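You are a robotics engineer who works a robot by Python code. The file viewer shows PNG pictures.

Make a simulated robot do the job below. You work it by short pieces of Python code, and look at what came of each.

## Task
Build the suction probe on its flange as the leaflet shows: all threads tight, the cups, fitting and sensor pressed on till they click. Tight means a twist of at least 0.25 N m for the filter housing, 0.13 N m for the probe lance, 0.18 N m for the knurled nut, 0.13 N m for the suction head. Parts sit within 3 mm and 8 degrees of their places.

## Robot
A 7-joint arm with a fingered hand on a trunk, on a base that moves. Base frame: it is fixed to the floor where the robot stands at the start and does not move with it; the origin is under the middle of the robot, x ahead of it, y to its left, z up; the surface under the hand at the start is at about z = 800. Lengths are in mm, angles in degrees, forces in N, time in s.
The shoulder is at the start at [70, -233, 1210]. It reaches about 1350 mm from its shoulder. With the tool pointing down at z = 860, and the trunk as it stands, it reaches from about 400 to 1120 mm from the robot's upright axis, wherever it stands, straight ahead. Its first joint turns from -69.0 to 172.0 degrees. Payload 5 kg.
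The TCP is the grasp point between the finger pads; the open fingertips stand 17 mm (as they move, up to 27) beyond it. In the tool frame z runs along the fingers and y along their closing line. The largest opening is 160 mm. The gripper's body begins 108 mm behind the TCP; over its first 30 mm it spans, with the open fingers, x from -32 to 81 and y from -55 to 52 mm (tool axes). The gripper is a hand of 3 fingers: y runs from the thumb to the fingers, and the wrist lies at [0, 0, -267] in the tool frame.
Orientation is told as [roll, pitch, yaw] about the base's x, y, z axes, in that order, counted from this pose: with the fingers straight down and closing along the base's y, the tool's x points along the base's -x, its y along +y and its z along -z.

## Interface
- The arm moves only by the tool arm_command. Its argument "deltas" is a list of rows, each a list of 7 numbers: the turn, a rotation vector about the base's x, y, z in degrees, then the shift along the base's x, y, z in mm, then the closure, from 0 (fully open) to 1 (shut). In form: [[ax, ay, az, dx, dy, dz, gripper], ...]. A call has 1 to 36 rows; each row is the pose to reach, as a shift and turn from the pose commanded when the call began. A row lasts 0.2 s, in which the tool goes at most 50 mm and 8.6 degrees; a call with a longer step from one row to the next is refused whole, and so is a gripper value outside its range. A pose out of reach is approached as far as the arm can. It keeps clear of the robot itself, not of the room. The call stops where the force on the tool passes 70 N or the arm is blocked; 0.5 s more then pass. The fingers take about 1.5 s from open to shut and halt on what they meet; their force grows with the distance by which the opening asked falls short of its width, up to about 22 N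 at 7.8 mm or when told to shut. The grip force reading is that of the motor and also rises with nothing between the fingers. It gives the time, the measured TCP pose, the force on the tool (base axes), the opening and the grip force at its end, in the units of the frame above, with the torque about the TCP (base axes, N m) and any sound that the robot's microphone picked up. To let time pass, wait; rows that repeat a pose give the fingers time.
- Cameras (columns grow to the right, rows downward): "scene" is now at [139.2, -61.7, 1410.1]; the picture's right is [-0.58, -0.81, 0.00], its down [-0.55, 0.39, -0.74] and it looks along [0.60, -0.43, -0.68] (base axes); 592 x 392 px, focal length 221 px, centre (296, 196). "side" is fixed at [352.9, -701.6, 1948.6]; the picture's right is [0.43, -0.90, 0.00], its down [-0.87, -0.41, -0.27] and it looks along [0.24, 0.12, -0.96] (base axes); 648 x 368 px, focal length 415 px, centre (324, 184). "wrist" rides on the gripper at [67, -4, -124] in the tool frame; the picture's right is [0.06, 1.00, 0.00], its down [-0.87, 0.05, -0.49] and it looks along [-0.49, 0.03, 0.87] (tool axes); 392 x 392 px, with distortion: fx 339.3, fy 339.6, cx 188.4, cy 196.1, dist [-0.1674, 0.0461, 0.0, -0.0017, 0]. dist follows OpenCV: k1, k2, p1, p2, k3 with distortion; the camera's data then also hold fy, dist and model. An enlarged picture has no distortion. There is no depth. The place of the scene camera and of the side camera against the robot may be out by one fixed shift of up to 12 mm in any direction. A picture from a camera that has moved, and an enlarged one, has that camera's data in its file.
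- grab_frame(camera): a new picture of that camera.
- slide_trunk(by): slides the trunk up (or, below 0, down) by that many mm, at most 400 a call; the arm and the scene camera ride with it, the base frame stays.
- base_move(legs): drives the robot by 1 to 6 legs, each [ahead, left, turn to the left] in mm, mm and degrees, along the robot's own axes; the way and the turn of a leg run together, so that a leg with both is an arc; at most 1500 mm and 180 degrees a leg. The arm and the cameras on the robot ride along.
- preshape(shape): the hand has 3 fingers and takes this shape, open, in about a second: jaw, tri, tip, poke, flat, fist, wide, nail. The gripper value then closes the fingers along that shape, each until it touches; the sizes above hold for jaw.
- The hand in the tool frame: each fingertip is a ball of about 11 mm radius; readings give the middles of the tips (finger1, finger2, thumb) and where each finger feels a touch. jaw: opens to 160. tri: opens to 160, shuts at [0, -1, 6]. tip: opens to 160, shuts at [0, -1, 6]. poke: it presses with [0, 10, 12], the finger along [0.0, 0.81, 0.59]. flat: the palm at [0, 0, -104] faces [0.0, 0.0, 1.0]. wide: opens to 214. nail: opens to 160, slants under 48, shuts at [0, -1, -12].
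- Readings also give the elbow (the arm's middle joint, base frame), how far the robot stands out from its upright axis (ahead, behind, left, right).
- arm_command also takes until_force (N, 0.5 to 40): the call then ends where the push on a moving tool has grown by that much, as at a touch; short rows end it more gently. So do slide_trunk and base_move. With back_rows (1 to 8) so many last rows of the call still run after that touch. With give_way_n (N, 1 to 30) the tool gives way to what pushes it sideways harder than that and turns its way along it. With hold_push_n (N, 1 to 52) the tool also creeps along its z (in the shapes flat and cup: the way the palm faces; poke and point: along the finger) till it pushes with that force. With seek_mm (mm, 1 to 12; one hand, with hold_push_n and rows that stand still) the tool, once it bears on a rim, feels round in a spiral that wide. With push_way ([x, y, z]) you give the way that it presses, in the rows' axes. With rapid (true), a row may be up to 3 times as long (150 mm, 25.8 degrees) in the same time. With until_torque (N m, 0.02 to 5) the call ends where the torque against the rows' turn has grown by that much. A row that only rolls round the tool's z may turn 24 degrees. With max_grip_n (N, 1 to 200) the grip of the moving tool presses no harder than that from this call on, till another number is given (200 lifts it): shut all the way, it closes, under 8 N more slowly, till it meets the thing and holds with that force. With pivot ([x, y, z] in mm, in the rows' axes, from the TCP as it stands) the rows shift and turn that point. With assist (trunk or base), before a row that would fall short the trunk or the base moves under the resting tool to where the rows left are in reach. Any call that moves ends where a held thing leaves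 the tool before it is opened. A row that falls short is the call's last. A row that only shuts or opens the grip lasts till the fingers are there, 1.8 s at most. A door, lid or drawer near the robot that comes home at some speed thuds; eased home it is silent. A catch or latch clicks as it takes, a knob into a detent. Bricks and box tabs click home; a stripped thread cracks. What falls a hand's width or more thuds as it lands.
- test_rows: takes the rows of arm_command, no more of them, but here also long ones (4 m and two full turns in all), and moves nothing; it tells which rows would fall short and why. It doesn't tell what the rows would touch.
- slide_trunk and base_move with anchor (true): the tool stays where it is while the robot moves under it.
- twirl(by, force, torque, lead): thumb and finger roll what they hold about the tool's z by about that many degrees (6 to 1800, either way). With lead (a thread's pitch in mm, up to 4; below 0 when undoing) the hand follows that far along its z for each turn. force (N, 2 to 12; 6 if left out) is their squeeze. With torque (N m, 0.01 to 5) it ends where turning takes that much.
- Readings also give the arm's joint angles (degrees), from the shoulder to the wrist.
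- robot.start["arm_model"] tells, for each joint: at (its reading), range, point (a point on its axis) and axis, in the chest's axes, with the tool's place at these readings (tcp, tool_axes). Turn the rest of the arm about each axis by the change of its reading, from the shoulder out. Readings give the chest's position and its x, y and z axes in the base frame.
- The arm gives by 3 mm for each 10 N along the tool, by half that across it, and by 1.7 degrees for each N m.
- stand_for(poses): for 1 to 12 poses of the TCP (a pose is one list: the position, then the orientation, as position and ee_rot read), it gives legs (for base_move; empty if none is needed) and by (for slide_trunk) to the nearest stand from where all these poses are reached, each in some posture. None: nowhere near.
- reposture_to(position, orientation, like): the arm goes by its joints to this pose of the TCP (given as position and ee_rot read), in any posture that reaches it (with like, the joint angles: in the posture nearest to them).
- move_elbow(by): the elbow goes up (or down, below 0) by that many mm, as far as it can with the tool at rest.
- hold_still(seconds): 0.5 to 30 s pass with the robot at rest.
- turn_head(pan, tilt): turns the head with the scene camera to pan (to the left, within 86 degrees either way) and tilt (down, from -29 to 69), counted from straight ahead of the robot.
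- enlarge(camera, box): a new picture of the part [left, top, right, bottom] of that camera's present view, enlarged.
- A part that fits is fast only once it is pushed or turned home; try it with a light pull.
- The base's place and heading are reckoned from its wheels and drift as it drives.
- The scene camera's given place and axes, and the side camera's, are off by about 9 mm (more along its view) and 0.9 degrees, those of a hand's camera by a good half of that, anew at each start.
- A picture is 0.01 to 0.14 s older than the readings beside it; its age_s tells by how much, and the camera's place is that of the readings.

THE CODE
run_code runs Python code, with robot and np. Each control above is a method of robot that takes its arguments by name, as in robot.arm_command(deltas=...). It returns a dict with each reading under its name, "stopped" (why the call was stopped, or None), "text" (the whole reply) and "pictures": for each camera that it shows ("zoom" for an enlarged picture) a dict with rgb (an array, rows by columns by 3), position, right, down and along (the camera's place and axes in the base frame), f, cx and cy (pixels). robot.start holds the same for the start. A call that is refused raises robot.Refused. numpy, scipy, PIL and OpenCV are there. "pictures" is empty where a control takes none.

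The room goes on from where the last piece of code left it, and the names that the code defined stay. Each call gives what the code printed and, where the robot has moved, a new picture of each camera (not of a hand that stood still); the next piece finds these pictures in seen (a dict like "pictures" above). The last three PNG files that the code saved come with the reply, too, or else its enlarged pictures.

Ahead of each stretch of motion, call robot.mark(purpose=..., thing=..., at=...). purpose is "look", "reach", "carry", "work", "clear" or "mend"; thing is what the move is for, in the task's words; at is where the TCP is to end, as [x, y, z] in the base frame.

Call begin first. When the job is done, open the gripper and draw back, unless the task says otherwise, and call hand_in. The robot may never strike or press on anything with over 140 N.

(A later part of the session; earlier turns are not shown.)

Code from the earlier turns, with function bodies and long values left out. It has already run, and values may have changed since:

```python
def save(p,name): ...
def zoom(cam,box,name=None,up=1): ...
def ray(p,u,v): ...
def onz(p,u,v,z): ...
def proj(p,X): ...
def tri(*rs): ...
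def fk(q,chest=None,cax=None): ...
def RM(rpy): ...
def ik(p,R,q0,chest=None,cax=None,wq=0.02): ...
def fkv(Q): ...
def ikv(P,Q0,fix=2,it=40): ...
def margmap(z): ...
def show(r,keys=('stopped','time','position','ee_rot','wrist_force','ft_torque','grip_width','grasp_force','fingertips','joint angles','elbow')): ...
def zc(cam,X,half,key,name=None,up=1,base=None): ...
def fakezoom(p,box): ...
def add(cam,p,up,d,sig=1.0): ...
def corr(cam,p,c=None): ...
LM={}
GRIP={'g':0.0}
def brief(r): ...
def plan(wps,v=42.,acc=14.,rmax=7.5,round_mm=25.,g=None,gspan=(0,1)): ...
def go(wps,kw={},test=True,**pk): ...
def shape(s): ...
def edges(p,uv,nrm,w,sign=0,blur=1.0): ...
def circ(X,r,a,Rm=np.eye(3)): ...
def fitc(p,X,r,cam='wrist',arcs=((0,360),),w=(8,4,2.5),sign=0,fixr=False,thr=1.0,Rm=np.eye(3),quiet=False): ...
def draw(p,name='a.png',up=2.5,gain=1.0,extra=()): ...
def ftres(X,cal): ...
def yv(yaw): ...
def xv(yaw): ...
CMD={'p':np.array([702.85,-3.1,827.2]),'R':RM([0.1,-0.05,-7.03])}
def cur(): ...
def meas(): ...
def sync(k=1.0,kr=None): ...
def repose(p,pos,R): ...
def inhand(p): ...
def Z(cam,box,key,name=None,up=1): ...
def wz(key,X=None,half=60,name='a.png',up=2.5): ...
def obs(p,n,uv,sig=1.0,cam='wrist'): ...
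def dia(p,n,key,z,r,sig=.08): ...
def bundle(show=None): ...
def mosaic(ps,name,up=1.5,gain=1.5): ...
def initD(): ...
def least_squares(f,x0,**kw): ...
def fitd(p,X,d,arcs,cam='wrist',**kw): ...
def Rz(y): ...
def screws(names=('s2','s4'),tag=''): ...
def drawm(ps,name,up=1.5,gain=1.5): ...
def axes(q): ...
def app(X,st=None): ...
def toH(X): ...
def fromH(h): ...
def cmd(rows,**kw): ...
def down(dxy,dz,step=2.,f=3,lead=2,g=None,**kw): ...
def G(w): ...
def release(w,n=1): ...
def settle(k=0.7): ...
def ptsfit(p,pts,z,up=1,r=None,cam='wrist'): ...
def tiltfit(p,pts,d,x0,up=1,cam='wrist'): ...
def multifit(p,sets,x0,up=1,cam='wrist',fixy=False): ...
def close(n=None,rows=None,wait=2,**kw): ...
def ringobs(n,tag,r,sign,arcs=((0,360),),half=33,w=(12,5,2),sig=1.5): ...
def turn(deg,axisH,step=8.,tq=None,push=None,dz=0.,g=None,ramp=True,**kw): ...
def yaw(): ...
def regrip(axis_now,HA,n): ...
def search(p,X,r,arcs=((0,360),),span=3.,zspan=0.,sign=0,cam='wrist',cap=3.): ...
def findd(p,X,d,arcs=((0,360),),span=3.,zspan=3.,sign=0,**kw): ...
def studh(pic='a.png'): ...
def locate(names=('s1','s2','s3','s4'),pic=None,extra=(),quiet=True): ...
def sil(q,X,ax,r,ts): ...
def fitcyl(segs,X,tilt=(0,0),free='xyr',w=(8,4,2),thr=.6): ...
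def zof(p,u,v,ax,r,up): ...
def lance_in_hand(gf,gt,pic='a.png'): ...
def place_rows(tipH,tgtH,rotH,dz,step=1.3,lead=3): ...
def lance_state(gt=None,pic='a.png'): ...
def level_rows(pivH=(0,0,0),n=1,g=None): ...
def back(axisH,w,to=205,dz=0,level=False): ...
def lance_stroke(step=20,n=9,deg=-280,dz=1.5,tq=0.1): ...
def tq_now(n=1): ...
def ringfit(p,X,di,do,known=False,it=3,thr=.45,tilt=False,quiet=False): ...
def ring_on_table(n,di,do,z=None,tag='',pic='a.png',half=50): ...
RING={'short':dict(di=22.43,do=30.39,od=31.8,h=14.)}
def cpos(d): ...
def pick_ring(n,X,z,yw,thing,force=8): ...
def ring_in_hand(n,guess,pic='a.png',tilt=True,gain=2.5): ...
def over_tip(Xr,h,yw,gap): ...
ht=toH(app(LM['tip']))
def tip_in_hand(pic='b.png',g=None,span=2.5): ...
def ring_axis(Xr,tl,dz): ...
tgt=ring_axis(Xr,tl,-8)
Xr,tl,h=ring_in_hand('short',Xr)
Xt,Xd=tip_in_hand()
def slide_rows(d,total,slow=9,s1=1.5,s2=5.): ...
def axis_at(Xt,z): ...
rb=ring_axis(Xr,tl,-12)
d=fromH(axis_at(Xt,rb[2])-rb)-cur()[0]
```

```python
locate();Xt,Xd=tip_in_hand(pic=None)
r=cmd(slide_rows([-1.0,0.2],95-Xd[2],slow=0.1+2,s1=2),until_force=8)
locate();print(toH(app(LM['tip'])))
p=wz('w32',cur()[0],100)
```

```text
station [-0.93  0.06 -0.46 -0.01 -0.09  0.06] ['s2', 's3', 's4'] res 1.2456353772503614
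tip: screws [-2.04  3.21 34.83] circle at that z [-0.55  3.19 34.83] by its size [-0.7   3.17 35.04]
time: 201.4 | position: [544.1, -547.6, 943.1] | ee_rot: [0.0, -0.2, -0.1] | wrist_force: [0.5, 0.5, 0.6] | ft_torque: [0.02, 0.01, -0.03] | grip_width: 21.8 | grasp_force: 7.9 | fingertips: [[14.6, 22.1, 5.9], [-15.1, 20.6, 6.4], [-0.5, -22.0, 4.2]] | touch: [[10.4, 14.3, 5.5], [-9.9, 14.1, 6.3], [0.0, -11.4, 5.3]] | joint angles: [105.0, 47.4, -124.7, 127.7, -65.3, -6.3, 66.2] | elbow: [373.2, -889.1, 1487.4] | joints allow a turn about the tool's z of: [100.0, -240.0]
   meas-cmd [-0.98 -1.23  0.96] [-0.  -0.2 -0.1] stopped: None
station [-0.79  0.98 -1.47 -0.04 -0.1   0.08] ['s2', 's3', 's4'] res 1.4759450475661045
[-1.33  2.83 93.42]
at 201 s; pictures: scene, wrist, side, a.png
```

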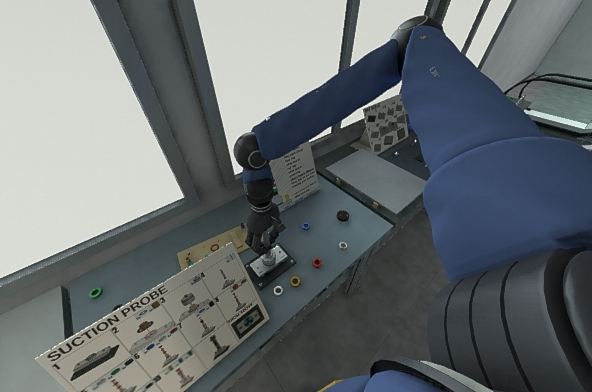

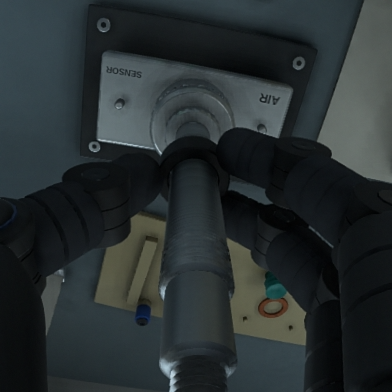

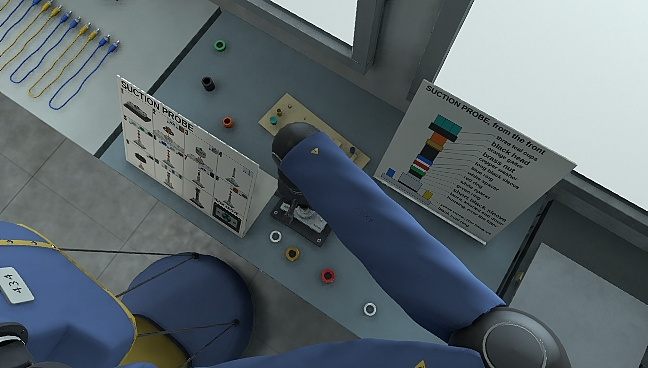

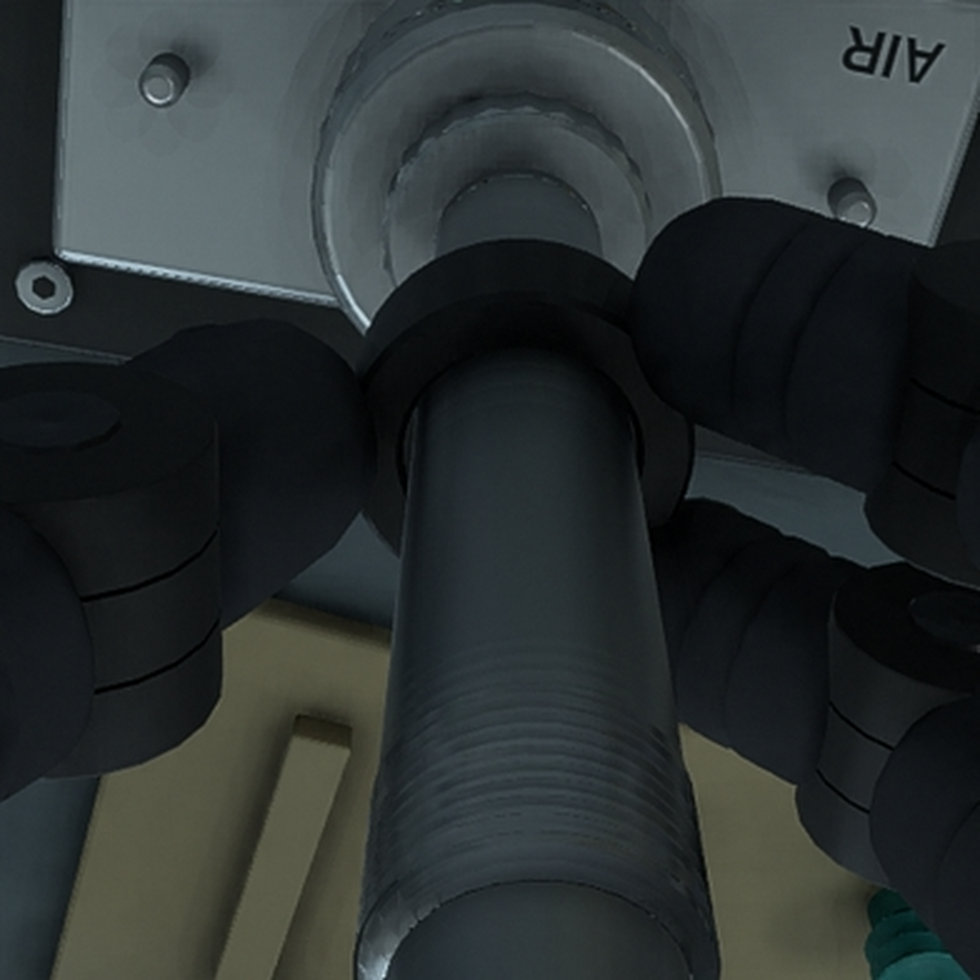

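```python
print(CMD,GRIP,cur(),yaw())
print(LM)
```

```text
{'p': array([ 545.08, -546.37,  942.14]), 'R': array([[-1., -0., -0.],
       [ 0.,  1., -0.],
       [-0., -0., -1.]])} {'g': 1.0} (array([ 545.08, -546.37,  942.14]), array([[-1., -0., -0.],
       [ 0.,  1., -0.],
       [-0., -0., -1.]])) -5.1045109716496634e-18
{'air': array([ 549.7 , -495.34,  844.74]), 'blue': array([ 565.88, -780.76,  810.63]), 'bluefit': array([ 763.99, -581.72,  833.59]), 'boss': array([ 543.96, -544.48,  848.47]), 'cup1': array([ 743.68, -334.11,  832.67]), 'cup2': array([ 728.79, -391.96,  832.68]), 'cup3': array([ 713.89, -450.12,  832.69]), 'filt': array([699.78,  -5.46, 822.72]), 'gaiter': array([ 683.9 , -210.15,  821.07]), 'green': array([903.01, -54.29, 810.67]), 'head': array([ 481.35, -944.58,  815.1 ]), 'housing': array([ 560.58, -694.27,  830.97]), 'lance': array([ 811.48, -351.12,  971.67]), 'leafBTL': array([ 868.61, -687.03, 1135.67]), 'leafBTR': array([  824.75, -1042.65,  1135.23]), 'leafTL': array([ 598.21,  -20.14, 1064.93]), 'leafTR': array([ 551.43, -434.16, 1061.25]), 'long': array([765.15, -96.31, 840.  ]), 'nut': array([ 424.69, -561.29,  811.54]), 'pin1': array([ 796.62, -409.23,  812.89]), 'pin2': array([ 781.73, -467.48,  812.68]), 'red': array([ 415.31, -674.61,  810.63]), 's1': array([ 599.07, -478.4 ,  811.44]), 's2': array([ 505.86, -467.45,  811.37]), 's3': array([ 582.22, -621.37,  811.45]), 's4': array([ 488.56, -610.13,  811.48]), 'seal': array([ 729.12, -522.86,  819.55]), 'sens': array([ 538.03, -593.89,  844.76]), 'short': array([ 819.51, -199.24,  813.76]), 'stud': array([ 559.88, -693.87,  842.66]), 'washer': array([ 761.57, -438.41,  810.99]), 'white1': array([ 446.65, -497.72,  806.5 ]), 'white2': array([ 387.18, -811.65,  806.5 ]), 'yellow':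 array([ 775.96, -335.51,  835.47]), 'studF': array([ 543.96, -544.48,  885.17]), 'tip': array([ 543.96, -544.48, 1037.37])}
at 201 s; pictures: none, as the robot has not moved
```

```python
p=zc('scene',LM['boss']+[0,0,100],60,'_s','a.png',2.5)
```

```text
at 201 s; pictures: a.png
```

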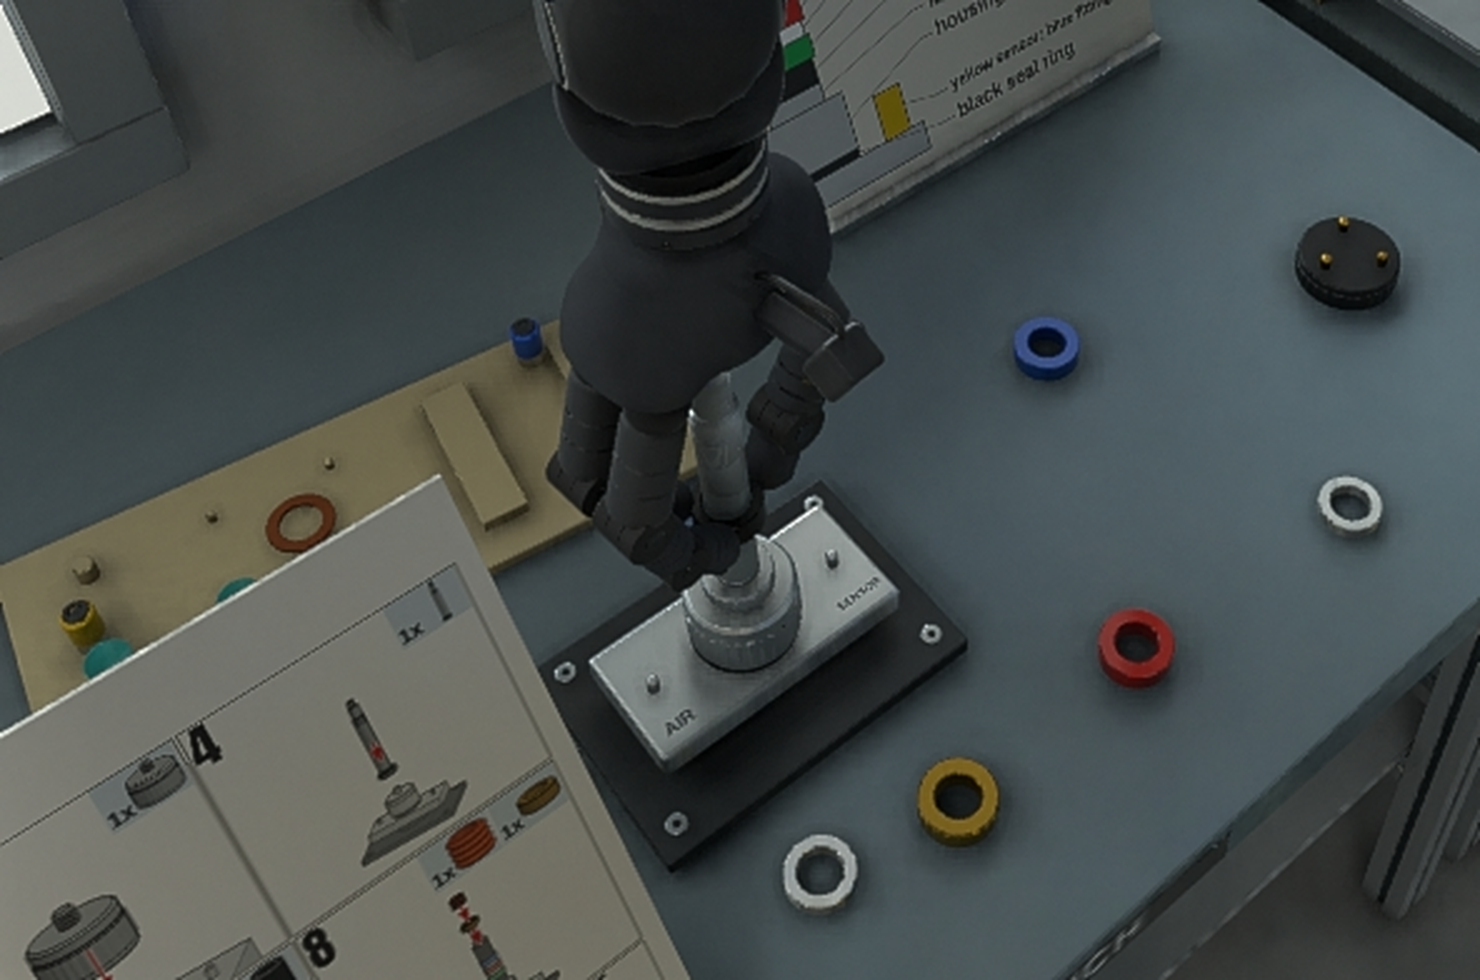

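```python
robot.mark(purpose='clear',thing='short black sleeve',at=cur()[0].tolist())
r=cmd(release(50))
p=zc('scene',LM['boss']+[0,0,70],32,'_s','a.png',1.5)
p=wz('_w',LM['boss']+[0,0,50],70,'b.png',2)
```

```text
time: 202.6 | position: [543.8, -547.5, 943.3] | ee_rot: [0.0, -0.3, -0.1] | wrist_force: [0.2, 0.3, 0.1] | mean force: [0.33, -0.18, 0.27] | ft_torque: [0.0, -0.02, 0.02] | grip_width: 49.0 | grasp_force: 0.2 | fingertips: [[15.4, 35.7, 6.4], [-15.3, 34.4, 5.7], [0.3, -36.2, 5.1]] | joint angles: [105.0, 47.4, -124.7, 127.8, -65.3, -6.4, 66.2] | elbow: [373.2, -889.1, 1487.4] | joints allow a turn about the tool's z of: [100.0, -240.0]
   meas-cmd [-1.28 -1.13  1.16] [-0.  -0.3 -0.1] stopped: None
at 203 s; pictures: scene, wrist, side, a.png, b.png
```

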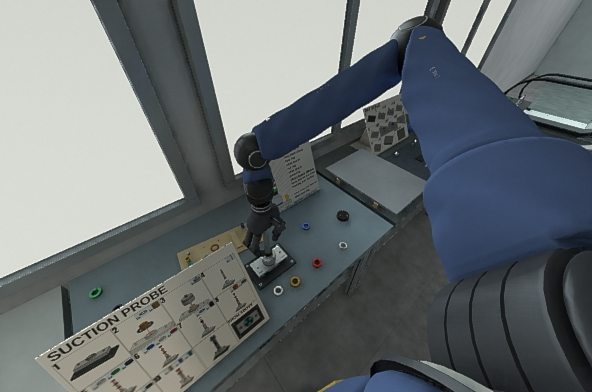

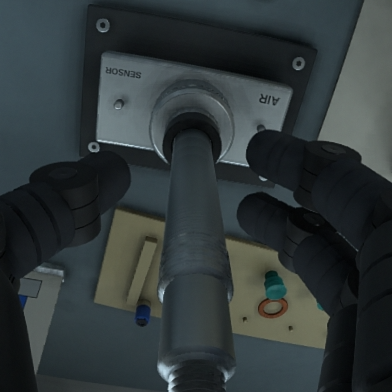

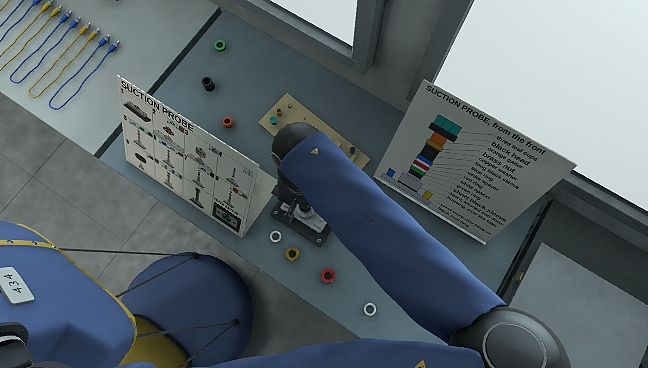

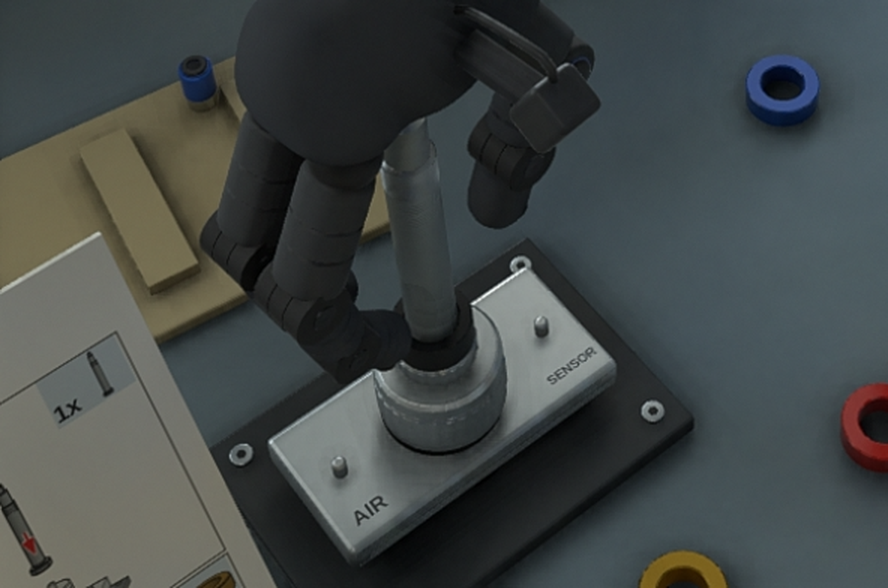

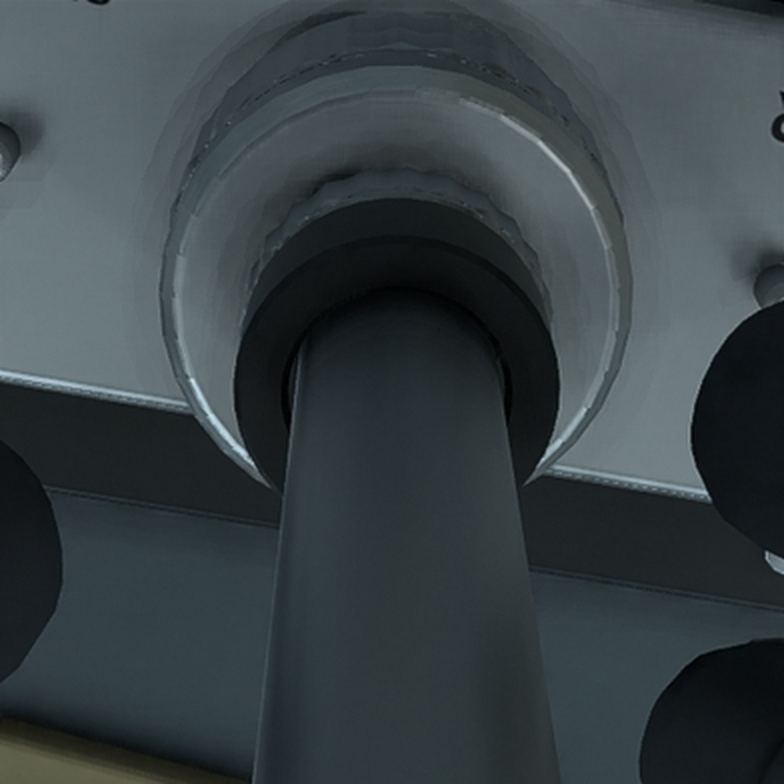

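```python
T=LM['green']-cpos(34.7)*yv(0);T[2]=865
robot.mark(purpose='reach',thing='green ring',at=T.tolist())
r=go([((625,-543,965),0),((705,-480,965),0),((800,-280,925),0),((880,-100,885),0),(T,0)],g=G(54),gspan=(0.3,1),v=46)
settle()
p,X,di,do=ring_on_table('green',22.4,33.2,811)
draw(p,'a.png',2.5,1.5)
```

```text
time: 207.1 | position: [902.6, -58.2, 864.8] | ee_rot: [0.0, -0.3, -0.1] | wrist_force: [0.4, -0.1, 0.7] | ft_torque: [0.0, -0.01, 0.01] | grip_width: 53.1 | grasp_force: 0.0 | fingertips: [[15.2, 36.9, 5.2], [-14.1, 36.6, 6.8], [0.1, -39.0, 5.4]] | joint angles: [88.7, -15.8, -118.4, 51.3, -66.5, 15.6, 61.0] | elbow: [606.9, -341.5, 1377.5] | joints allow a turn about the tool's z of: [120.0, -250.0]
   meas-cmd [-0.41 -1.18 -0.2 ] [-0.  -0.3 -0.1] stopped: None
settle [-0.86 -1.12  0.9 ] -> [902.41 -57.8  865.63]
ring [904.28 -54.1  811.  ] di 22.34 do 34.26 tilt [0. 0.] good 0.97
at 207 s; pictures: scene, wrist, side, a.png
```

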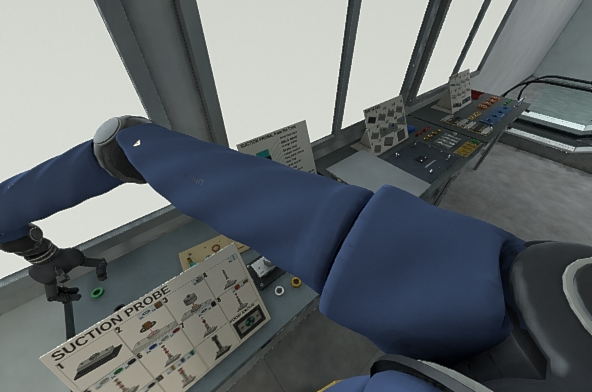

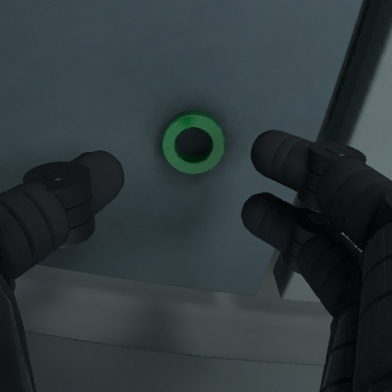

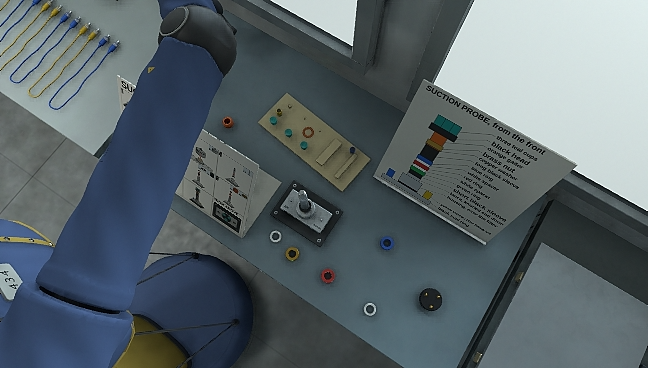

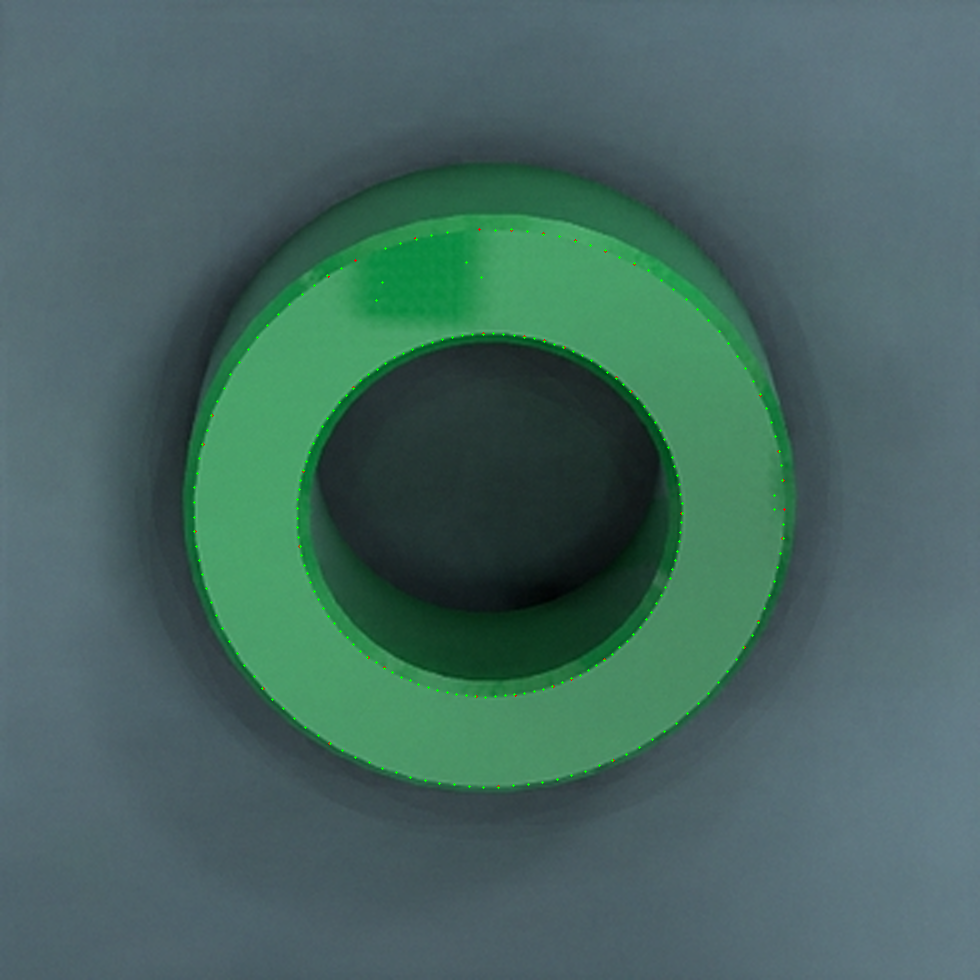

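```python
RING['green']=dict(di=22.4,do=34.35,od=35.8,h=11)
r=pick_ring('green',X,818.6,0,'green ring')
Xr,tl,h=ring_in_hand('green',np.array([0,2.6,-8.]),gain=1.5)
```

```text
time: 209.8 | position: [903.6, -58.3, 819.3] | ee_rot: [-0.1, -0.2, -0.1] | wrist_force: [1.3, 0.4, 1.4] | mean force: [-0.05, -0.05, 1.66] | ft_torque: [0.03, -0.03, -0.01] | grip_width: 28.2 | grasp_force: 8.1 | fingertips: [[15.1, 23.8, 5.4], [-14.8, 24.3, 6.0], [0.0, -24.9, 4.1]] | touch: [[9.0, 17.5, 5.5], [-9.9, 17.9, 10.5], [2.1, -16.4, 6.5]] | joint angles: [84.9, -17.4, -120.3, 46.5, -64.9, 15.0, 58.9] | elbow: [604.3, -327.7, 1342.3] | joints allow a turn about the tool's z of: [130.0, -250.0]
   meas-cmd [-0.68 -1.58  0.7 ] [-0.1 -0.2 -0.1] stopped: None
ring [-0.    1.96 -7.16] di 22.40 do 34.35 tilt [ 0.22 -0.29] good 0.85
at 210 s; pictures: scene, wrist, side, a.png
```

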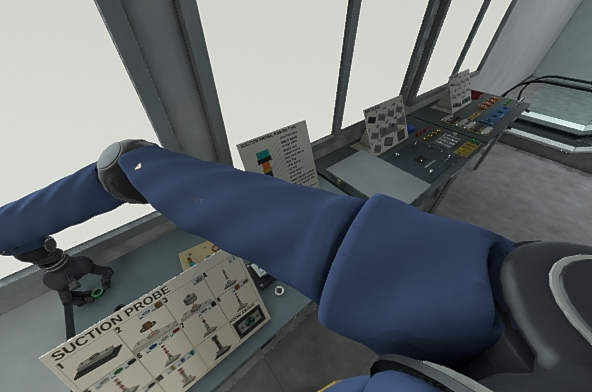

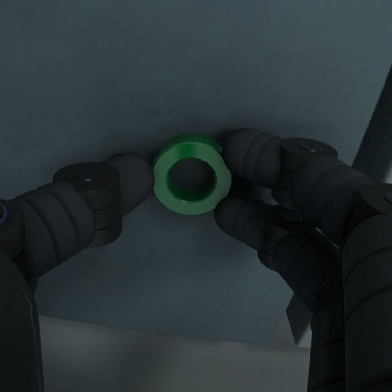

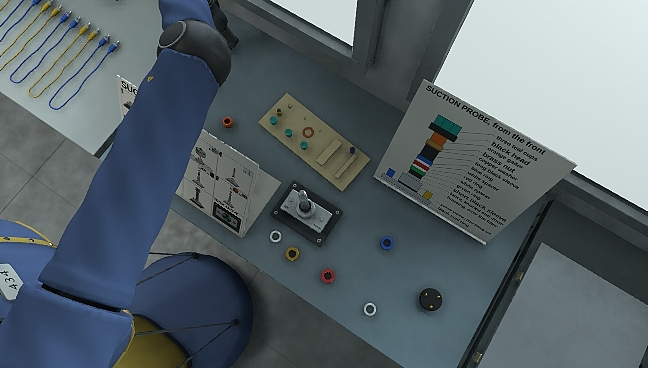

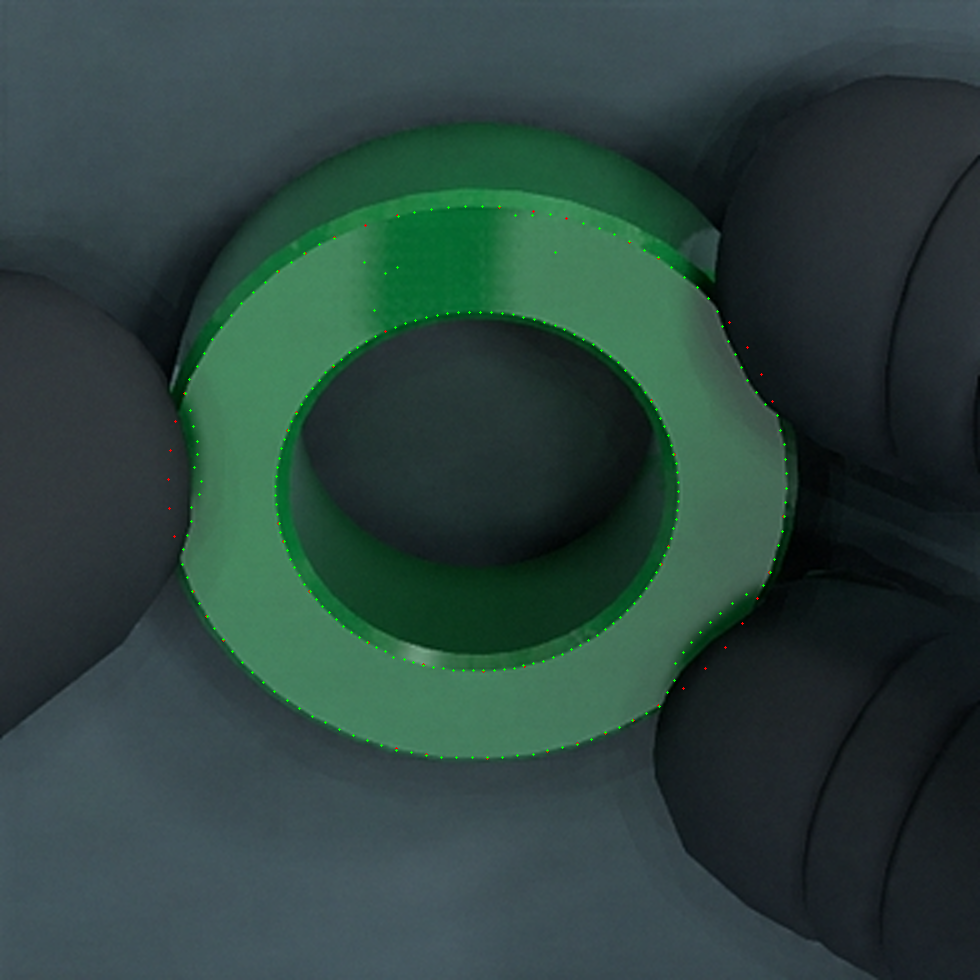

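```python
T=over_tip(Xr,11,0,7)
robot.mark(purpose='carry',thing='green ring',at=T.tolist())
p0=cur()[0]
r=go([(p0+[0,0,35],0),((860,-140,910),0),((760,-400,1040),0),((660,-535,1082),0),((575,T[1],1080),0),(T,0)],v=46,acc=11,round_mm=18)
settle();locate()
Xr,tl,h=ring_in_hand('green',Xr,gain=1.5)
print('tip by screws',toH(app(LM['tip'])))
```

```text
time: 214.9 | position: [543.4, -547.6, 1059.7] | ee_rot: [0.0, -0.3, -0.1] | wrist_force: [0.1, 0.4, 0.1] | ft_torque: [0.03, 0.01, 0.03] | grip_width: 25.6 | grasp_force: 7.8 | fingertips: [[15.5, 23.5, 6.3], [-14.8, 22.8, 5.9], [0.4, -23.7, 4.7]] | touch: [[8.4, 16.3, 7.1], [-11.1, 15.4, 7.1], [0.5, -14.3, 7.2]] | joint angles: [115.0, 49.3, -120.4, 131.6, -71.5, 4.4, 69.0] | elbow: [341.3, -893.8, 1557.6] | joints allow a turn about the tool's z of: [100.0, -240.0]
   meas-cmd [-0.57 -1.16 -2.83] [-0.  -0.3 -0.1] stopped: None
settle [-0.68 -1.33 -2.06] -> [ 543.49 -547.38 1061.09]
station [-0.74  0.85  0.27 -0.05 -0.08  0.07] ['s2', 's3', 's4'] res 1.0352503744978396
ring [ 0.18  1.84 -7.75] di 22.40 do 34.35 tilt [-0.62 -0.22] good 0.63
tip by screws [ -0.58   3.78 -23.96]
at 215 s; pictures: scene, wrist, side, a.png
```

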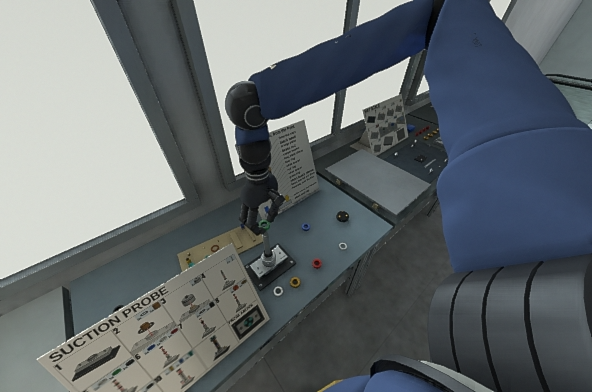

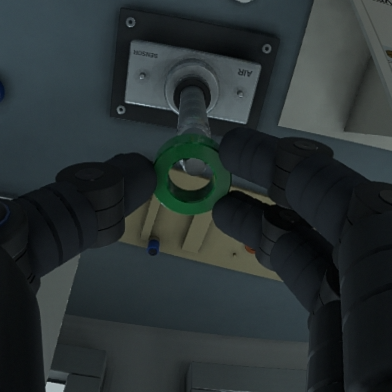

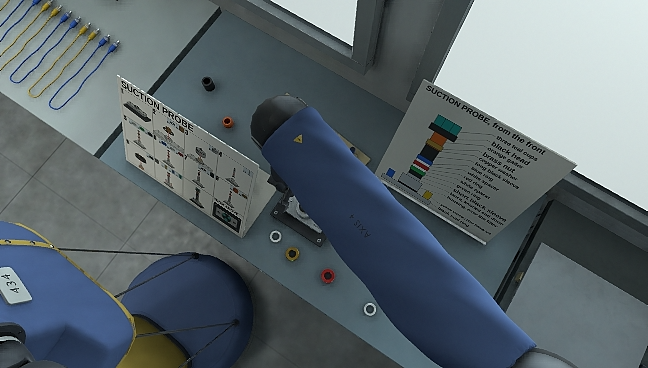

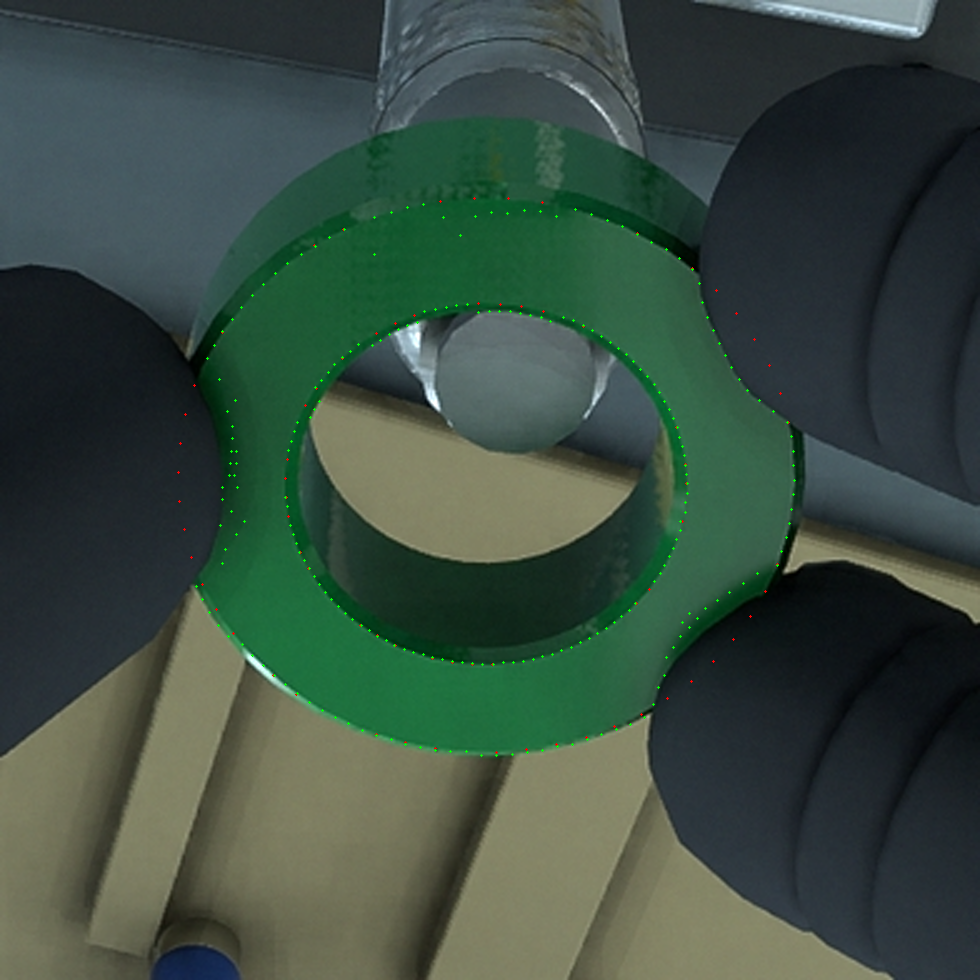

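```python
Xt,Xd=tip_in_hand()
```

```text
tip: screws [ -0.58   3.78 -23.96] circle at that z [  0.71   3.75 -23.96] by its size [  0.79   3.76 -24.13]
at 215 s; pictures: b.png
```

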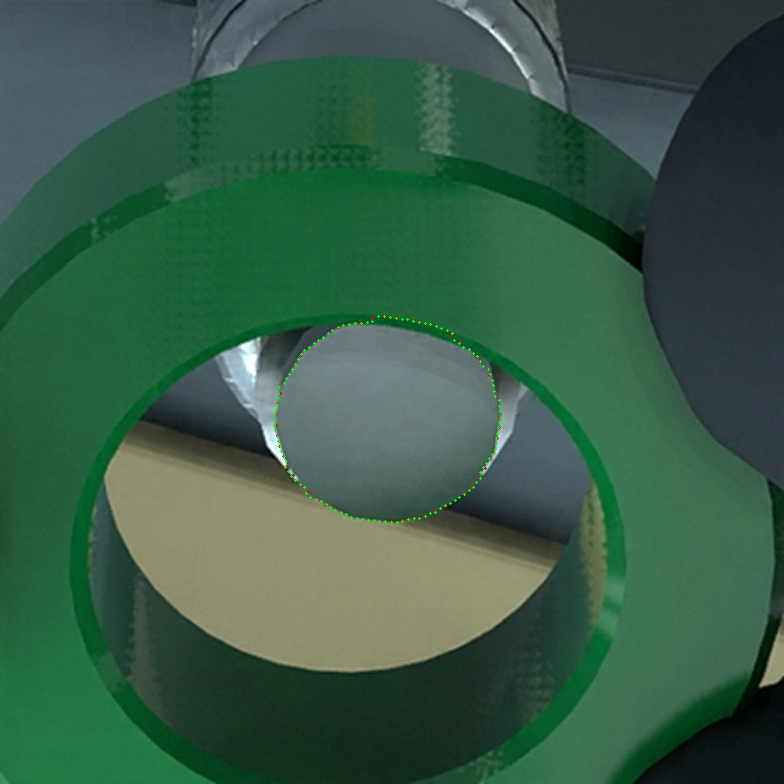

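```python
def ring_stage1(n,Xr,tl,Xt,above=4.):
    hh=RING[n]['h'];bot=ring_axis(Xr,tl,-hh);dz=bot[2]-(Xt[2]-35+above)
    dH=axis_at(Xt,Xt[2]-35)-bot;d=fromH([dH[0],dH[1],0])-cur()[0]
    print('shift',d,'down',dz)
    r=cmd(slide_rows(d,dz,slow=5,s1=2.5,s2=5),until_force=4)
    settle();return r,Xt+np.array([-dH[0],-dH[1],dz])
r,g=ring_stage1('green',Xr,tl,(Xt+Xd)/2)
Xr,tl,h=ring_in_hand('green',Xr,gain=1.5)
locate();g[2]=toH(app(LM['tip']))[2]
Xt,Xd=tip_in_hand(g=g)
```

```text
shift [0.23 1.8  0.  ] down 36.296491244835096
time: 217.0 | position: [545.1, -543.5, 1025.7] | ee_rot: [0.0, -0.2, -0.1] | wrist_force: [0.1, -0.7, 0.0] | ft_torque: [-0.02, -0.01, 0.05] | grip_width: 25.5 | grasp_force: 7.8 | fingertips: [[15.5, 23.5, 6.3], [-14.8, 22.8, 5.9], [0.0, -24.9, 4.4]] | touch: [[9.5, 15.8, 6.8], [-11.4, 15.1, 7.2], [1.4, -14.8, 6.9]] | joint angles: [112.2, 48.3, -121.8, 130.8, -69.5, 1.2, 68.9] | elbow: [354.9, -891.2, 1536.9] | joints allow a turn about the tool's z of: [100.0, -240.0]
   meas-cmd [1.39 2.08 0.91] [-0.  -0.2 -0.1] stopped: None
settle [1.03 1.54 2.28] -> [ 544.43 -544.5  1026.39]
ring [ 0.04  1.59 -7.59] di 22.40 do 34.35 tilt [ 0.32 -0.13] good 0.50
station [ 0.16  1.36 -0.63 -0.06 -0.05  0.08] ['s2', 's3', 's4'] res 1.334152607581321
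tip: screws [0.52 1.95 9.7 ] circle at that z [-0.36 -0.29  9.7 ] by its size [-0.4  -0.3   9.76]
at 217 s; pictures: scene, wrist, side, a.png, b.png
```

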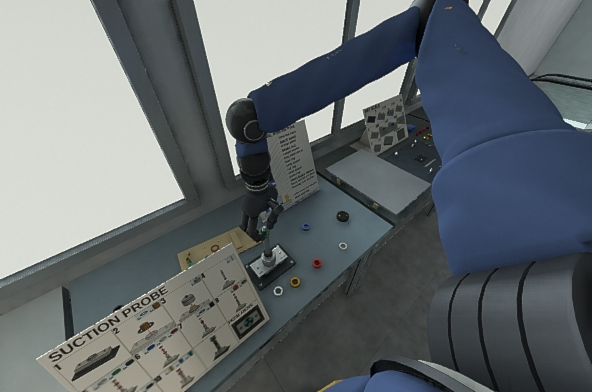

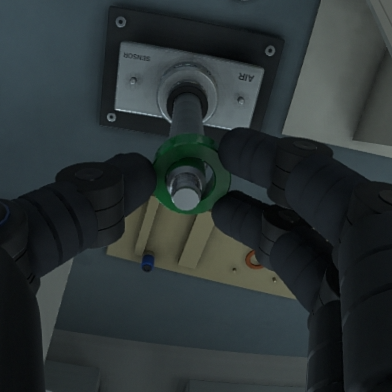

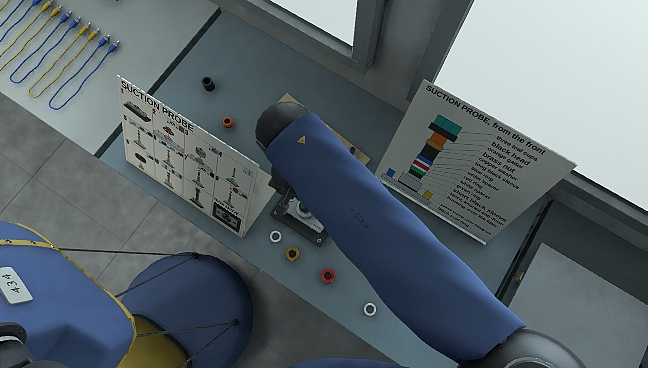

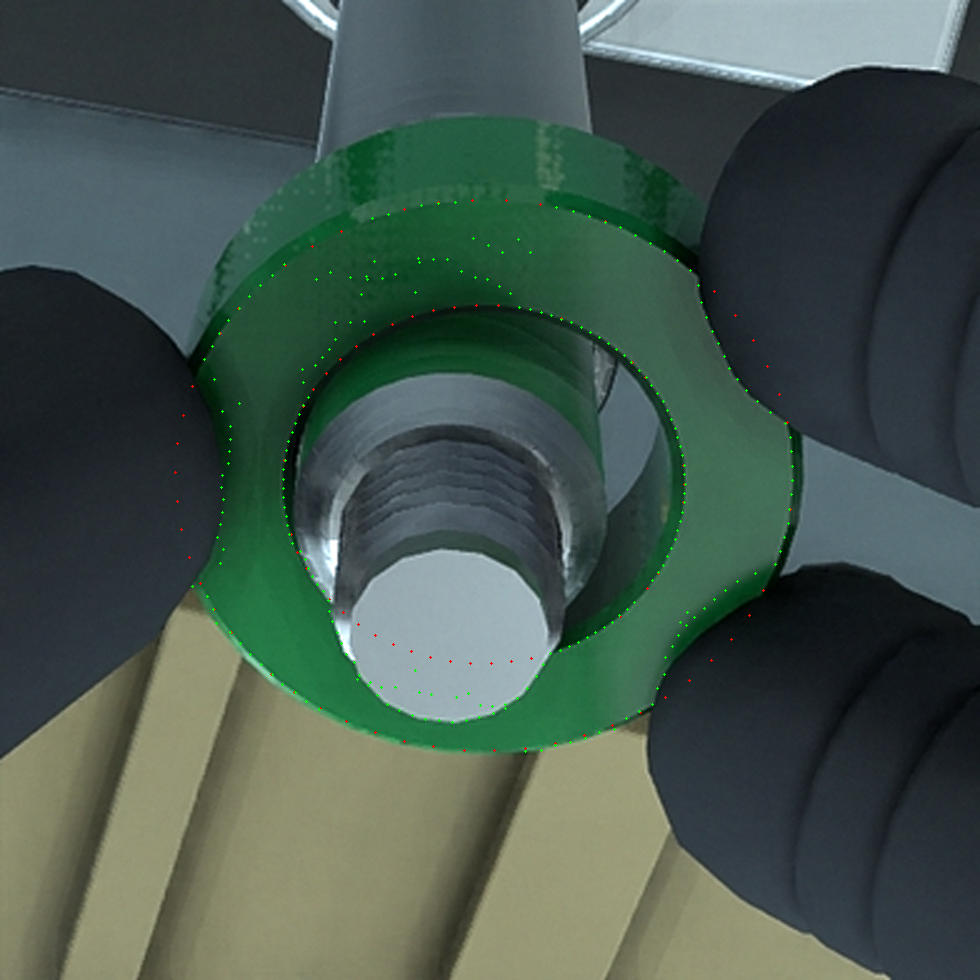

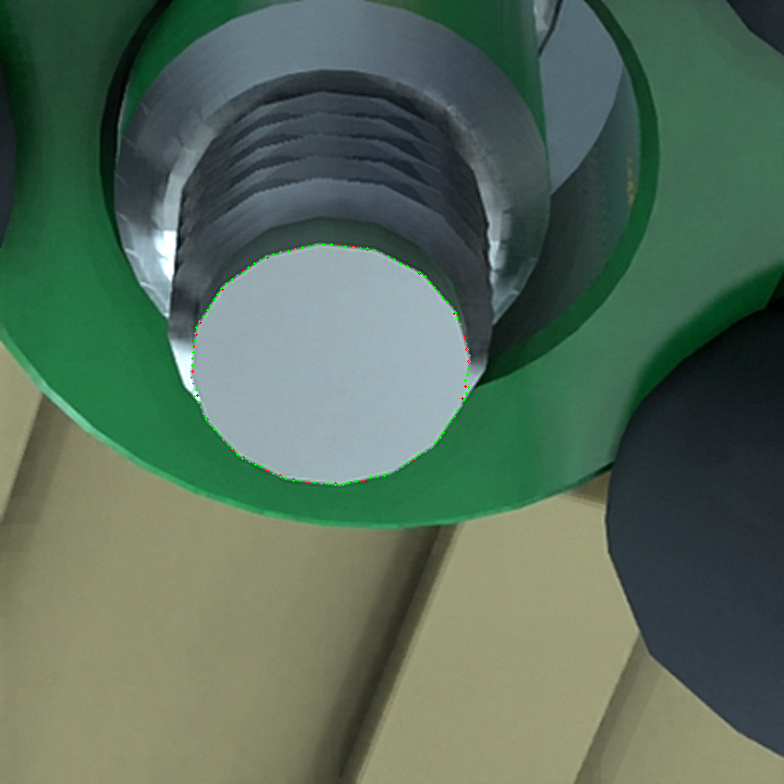

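```python
def ring_stage2(n,Xr,tl,Xt,tipmax=95.,f=6,stack=None):
    hh=RING[n]['h'];bot=ring_axis(Xr,tl,-hh);dH=axis_at(Xt,Xt[2]-35)-bot;d=fromH([dH[0],dH[1],0])-cur()[0]
    gap=bot[2]-(Xt[2]-35);total=tipmax-Xt[2]
    if stack is not None: total=min(total,bot[2]-(Xt[2]-(LM['tip'][2]-stack))-1.0)
    print('shift',d,'gap',gap,'total',total)
    return cmd(slide_rows(d,total,slow=gap+3,s1=2.,s2=5),until_force=f)
r=ring_stage2('green',Xr,np.zeros(2),(Xt+Xd)/2)
settle();locate();print('tip',toH(app(LM['tip'])))
p=wz('_r',fromH(Xr),62,'a.png',2)
```

```text
shift [-0.64 -1.96  0.  ] gap 6.678188773946726 total 85.26824553465278
time: 221.4 | position: [542.1, -546.1, 941.0] | ee_rot: [-0.1, -0.2, -0.1] | wrist_force: [0.7, -0.5, 0.3] | ft_torque: [-0.02, -0.04, 0.0] | grip_width: 26.4 | grasp_force: 8.1 | fingertips: [[15.5, 23.5, 6.3], [-14.8, 22.8, 5.9], [0.0, -24.9, 4.4]] | touch: [[9.4, 16.2, 5.9], [-10.5, 15.9, 6.3], [0.9, -15.1, 7.0]] | joint angles: [104.6, 47.1, -125.2, 127.7, -64.7, -7.1, 66.2] | elbow: [375.4, -886.8, 1491.3] | joints allow a turn about the tool's z of: [100.0, -240.0]
   meas-cmd [-1.69  0.36 -0.12] [-0.1 -0.2 -0.1] stopped: None
settle [-1.18  0.62  0.28] -> [ 542.96 -546.02  941.32]
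station [-0.29  0.25  0.22 -0.04 -0.09  0.09] ['s2', 's3', 's4'] res 1.4757612921825967
tip [ 0.63  1.97 96.07]
at 221 s; pictures: scene, wrist, side, a.png
```

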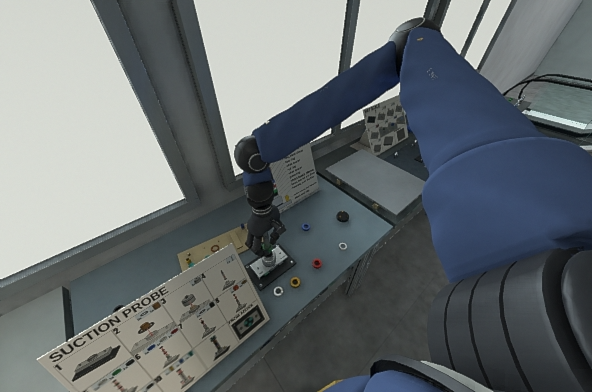

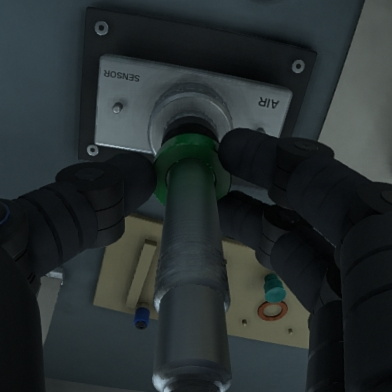

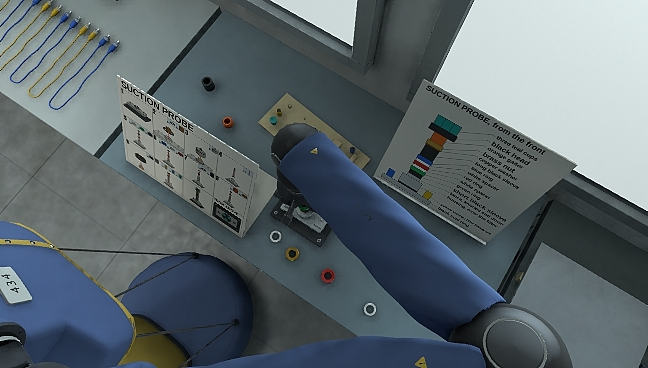

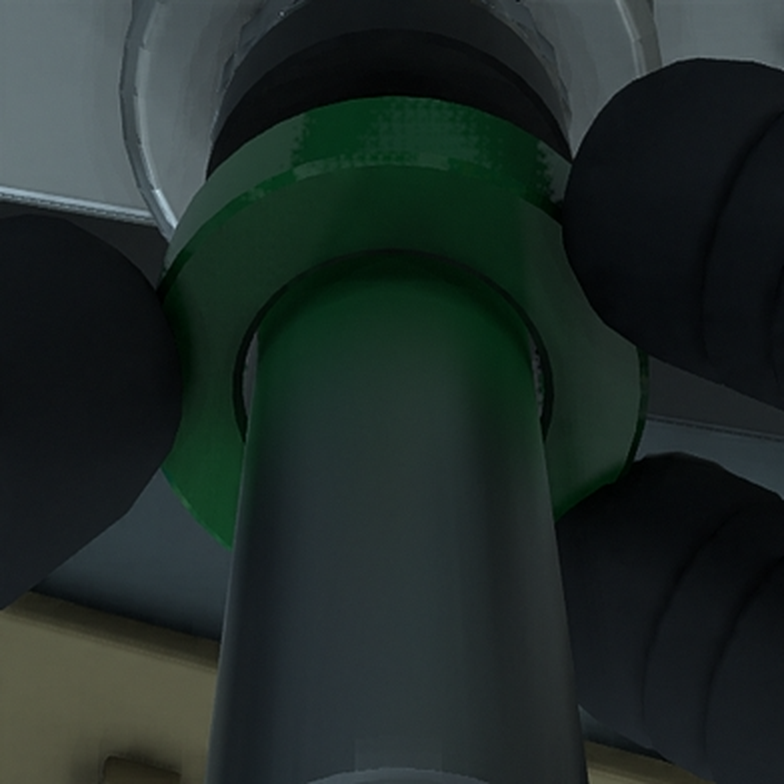

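```python
robot.mark(purpose='clear',thing='green ring',at=cur()[0].tolist())
r=cmd(release(52))
p=zc('scene',LM['boss']+[0,0,70],32,'_s','a.png',1.2)
p0=cur()[0];T=np.array([387,-811,900.])
robot.mark(purpose='reach',thing='white spacer',at=T.tolist())
r=go([(p0+[-62,-4,14],0),((430,-650,945),0),(T,0)],v=46,round_mm=18)
r=shape('nail')
p=zc('scene',T+[0,0,30],40,'_s','b.png',1.2)
```

```text
time: 222.6 | position: [542.0, -545.9, 941.4] | ee_rot: [0.0, -0.3, -0.1] | wrist_force: [-0.6, -0.1, 0.3] | mean force: [0.56, -0.09, 0.18] | ft_torque: [0.01, 0.01, -0.02] | grip_width: 52.0 | grasp_force: 0.0 | fingertips: [[14.7, 35.7, 5.5], [-14.0, 37.4, 6.4], [0.1, -37.5, 4.9]] | joint angles: [104.6, 47.2, -125.2, 127.7, -64.7, -7.0, 66.2] | elbow: [375.4, -886.8, 1491.3] | joints allow a turn about the tool's z of: [100.0, -240.0]
   meas-cmd [-0.96  0.12  0.08] [-0.  -0.3 -0.1] stopped: None
time: 225.2 | position: [388.9, -811.4, 899.4] | ee_rot: [0.1, -0.2, -0.1] | wrist_force: [-0.1, 0.0, -0.3] | ft_torque: [-0.02, -0.01, 0.0] | grip_width: 52.0 | grasp_force: 0.1 | fingertips: [[14.7, 35.7, 5.5], [-14.0, 37.4, 6.4], [0.3, -38.4, 3.8]] | joint angles: [101.8, 85.5, -123.8, 124.8, -71.0, -12.0, 27.3] | elbow: [34.9, -994.8, 1405.8] | joints allow a turn about the tool's z of: [140.0, -190.0]
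   meas-cmd [ 1.9 -0.4 -0.6] [ 0.1 -0.2 -0.1] stopped: None
time: 226.1 | position: [389.1, -811.3, 899.5] | ee_rot: [0.0, -0.3, -0.1] | wrist_force: [0.7, -0.1, 0.0] | ft_torque: [-0.02, -0.04, 0.0] | grip_width: 158.4 | grasp_force: 0.0 | fingertips: [[15.3, 88.3, 6.5], [-15.2, 88.1, 6.6], [-0.3, -89.9, 6.5]] | joint angles: [101.8, 85.5, -123.8, 124.9, -71.0, -12.1, 27.3] | elbow: [34.9, -994.8, 1405.8]
at 226 s; pictures: scene, wrist, side, a.png, b.png
```

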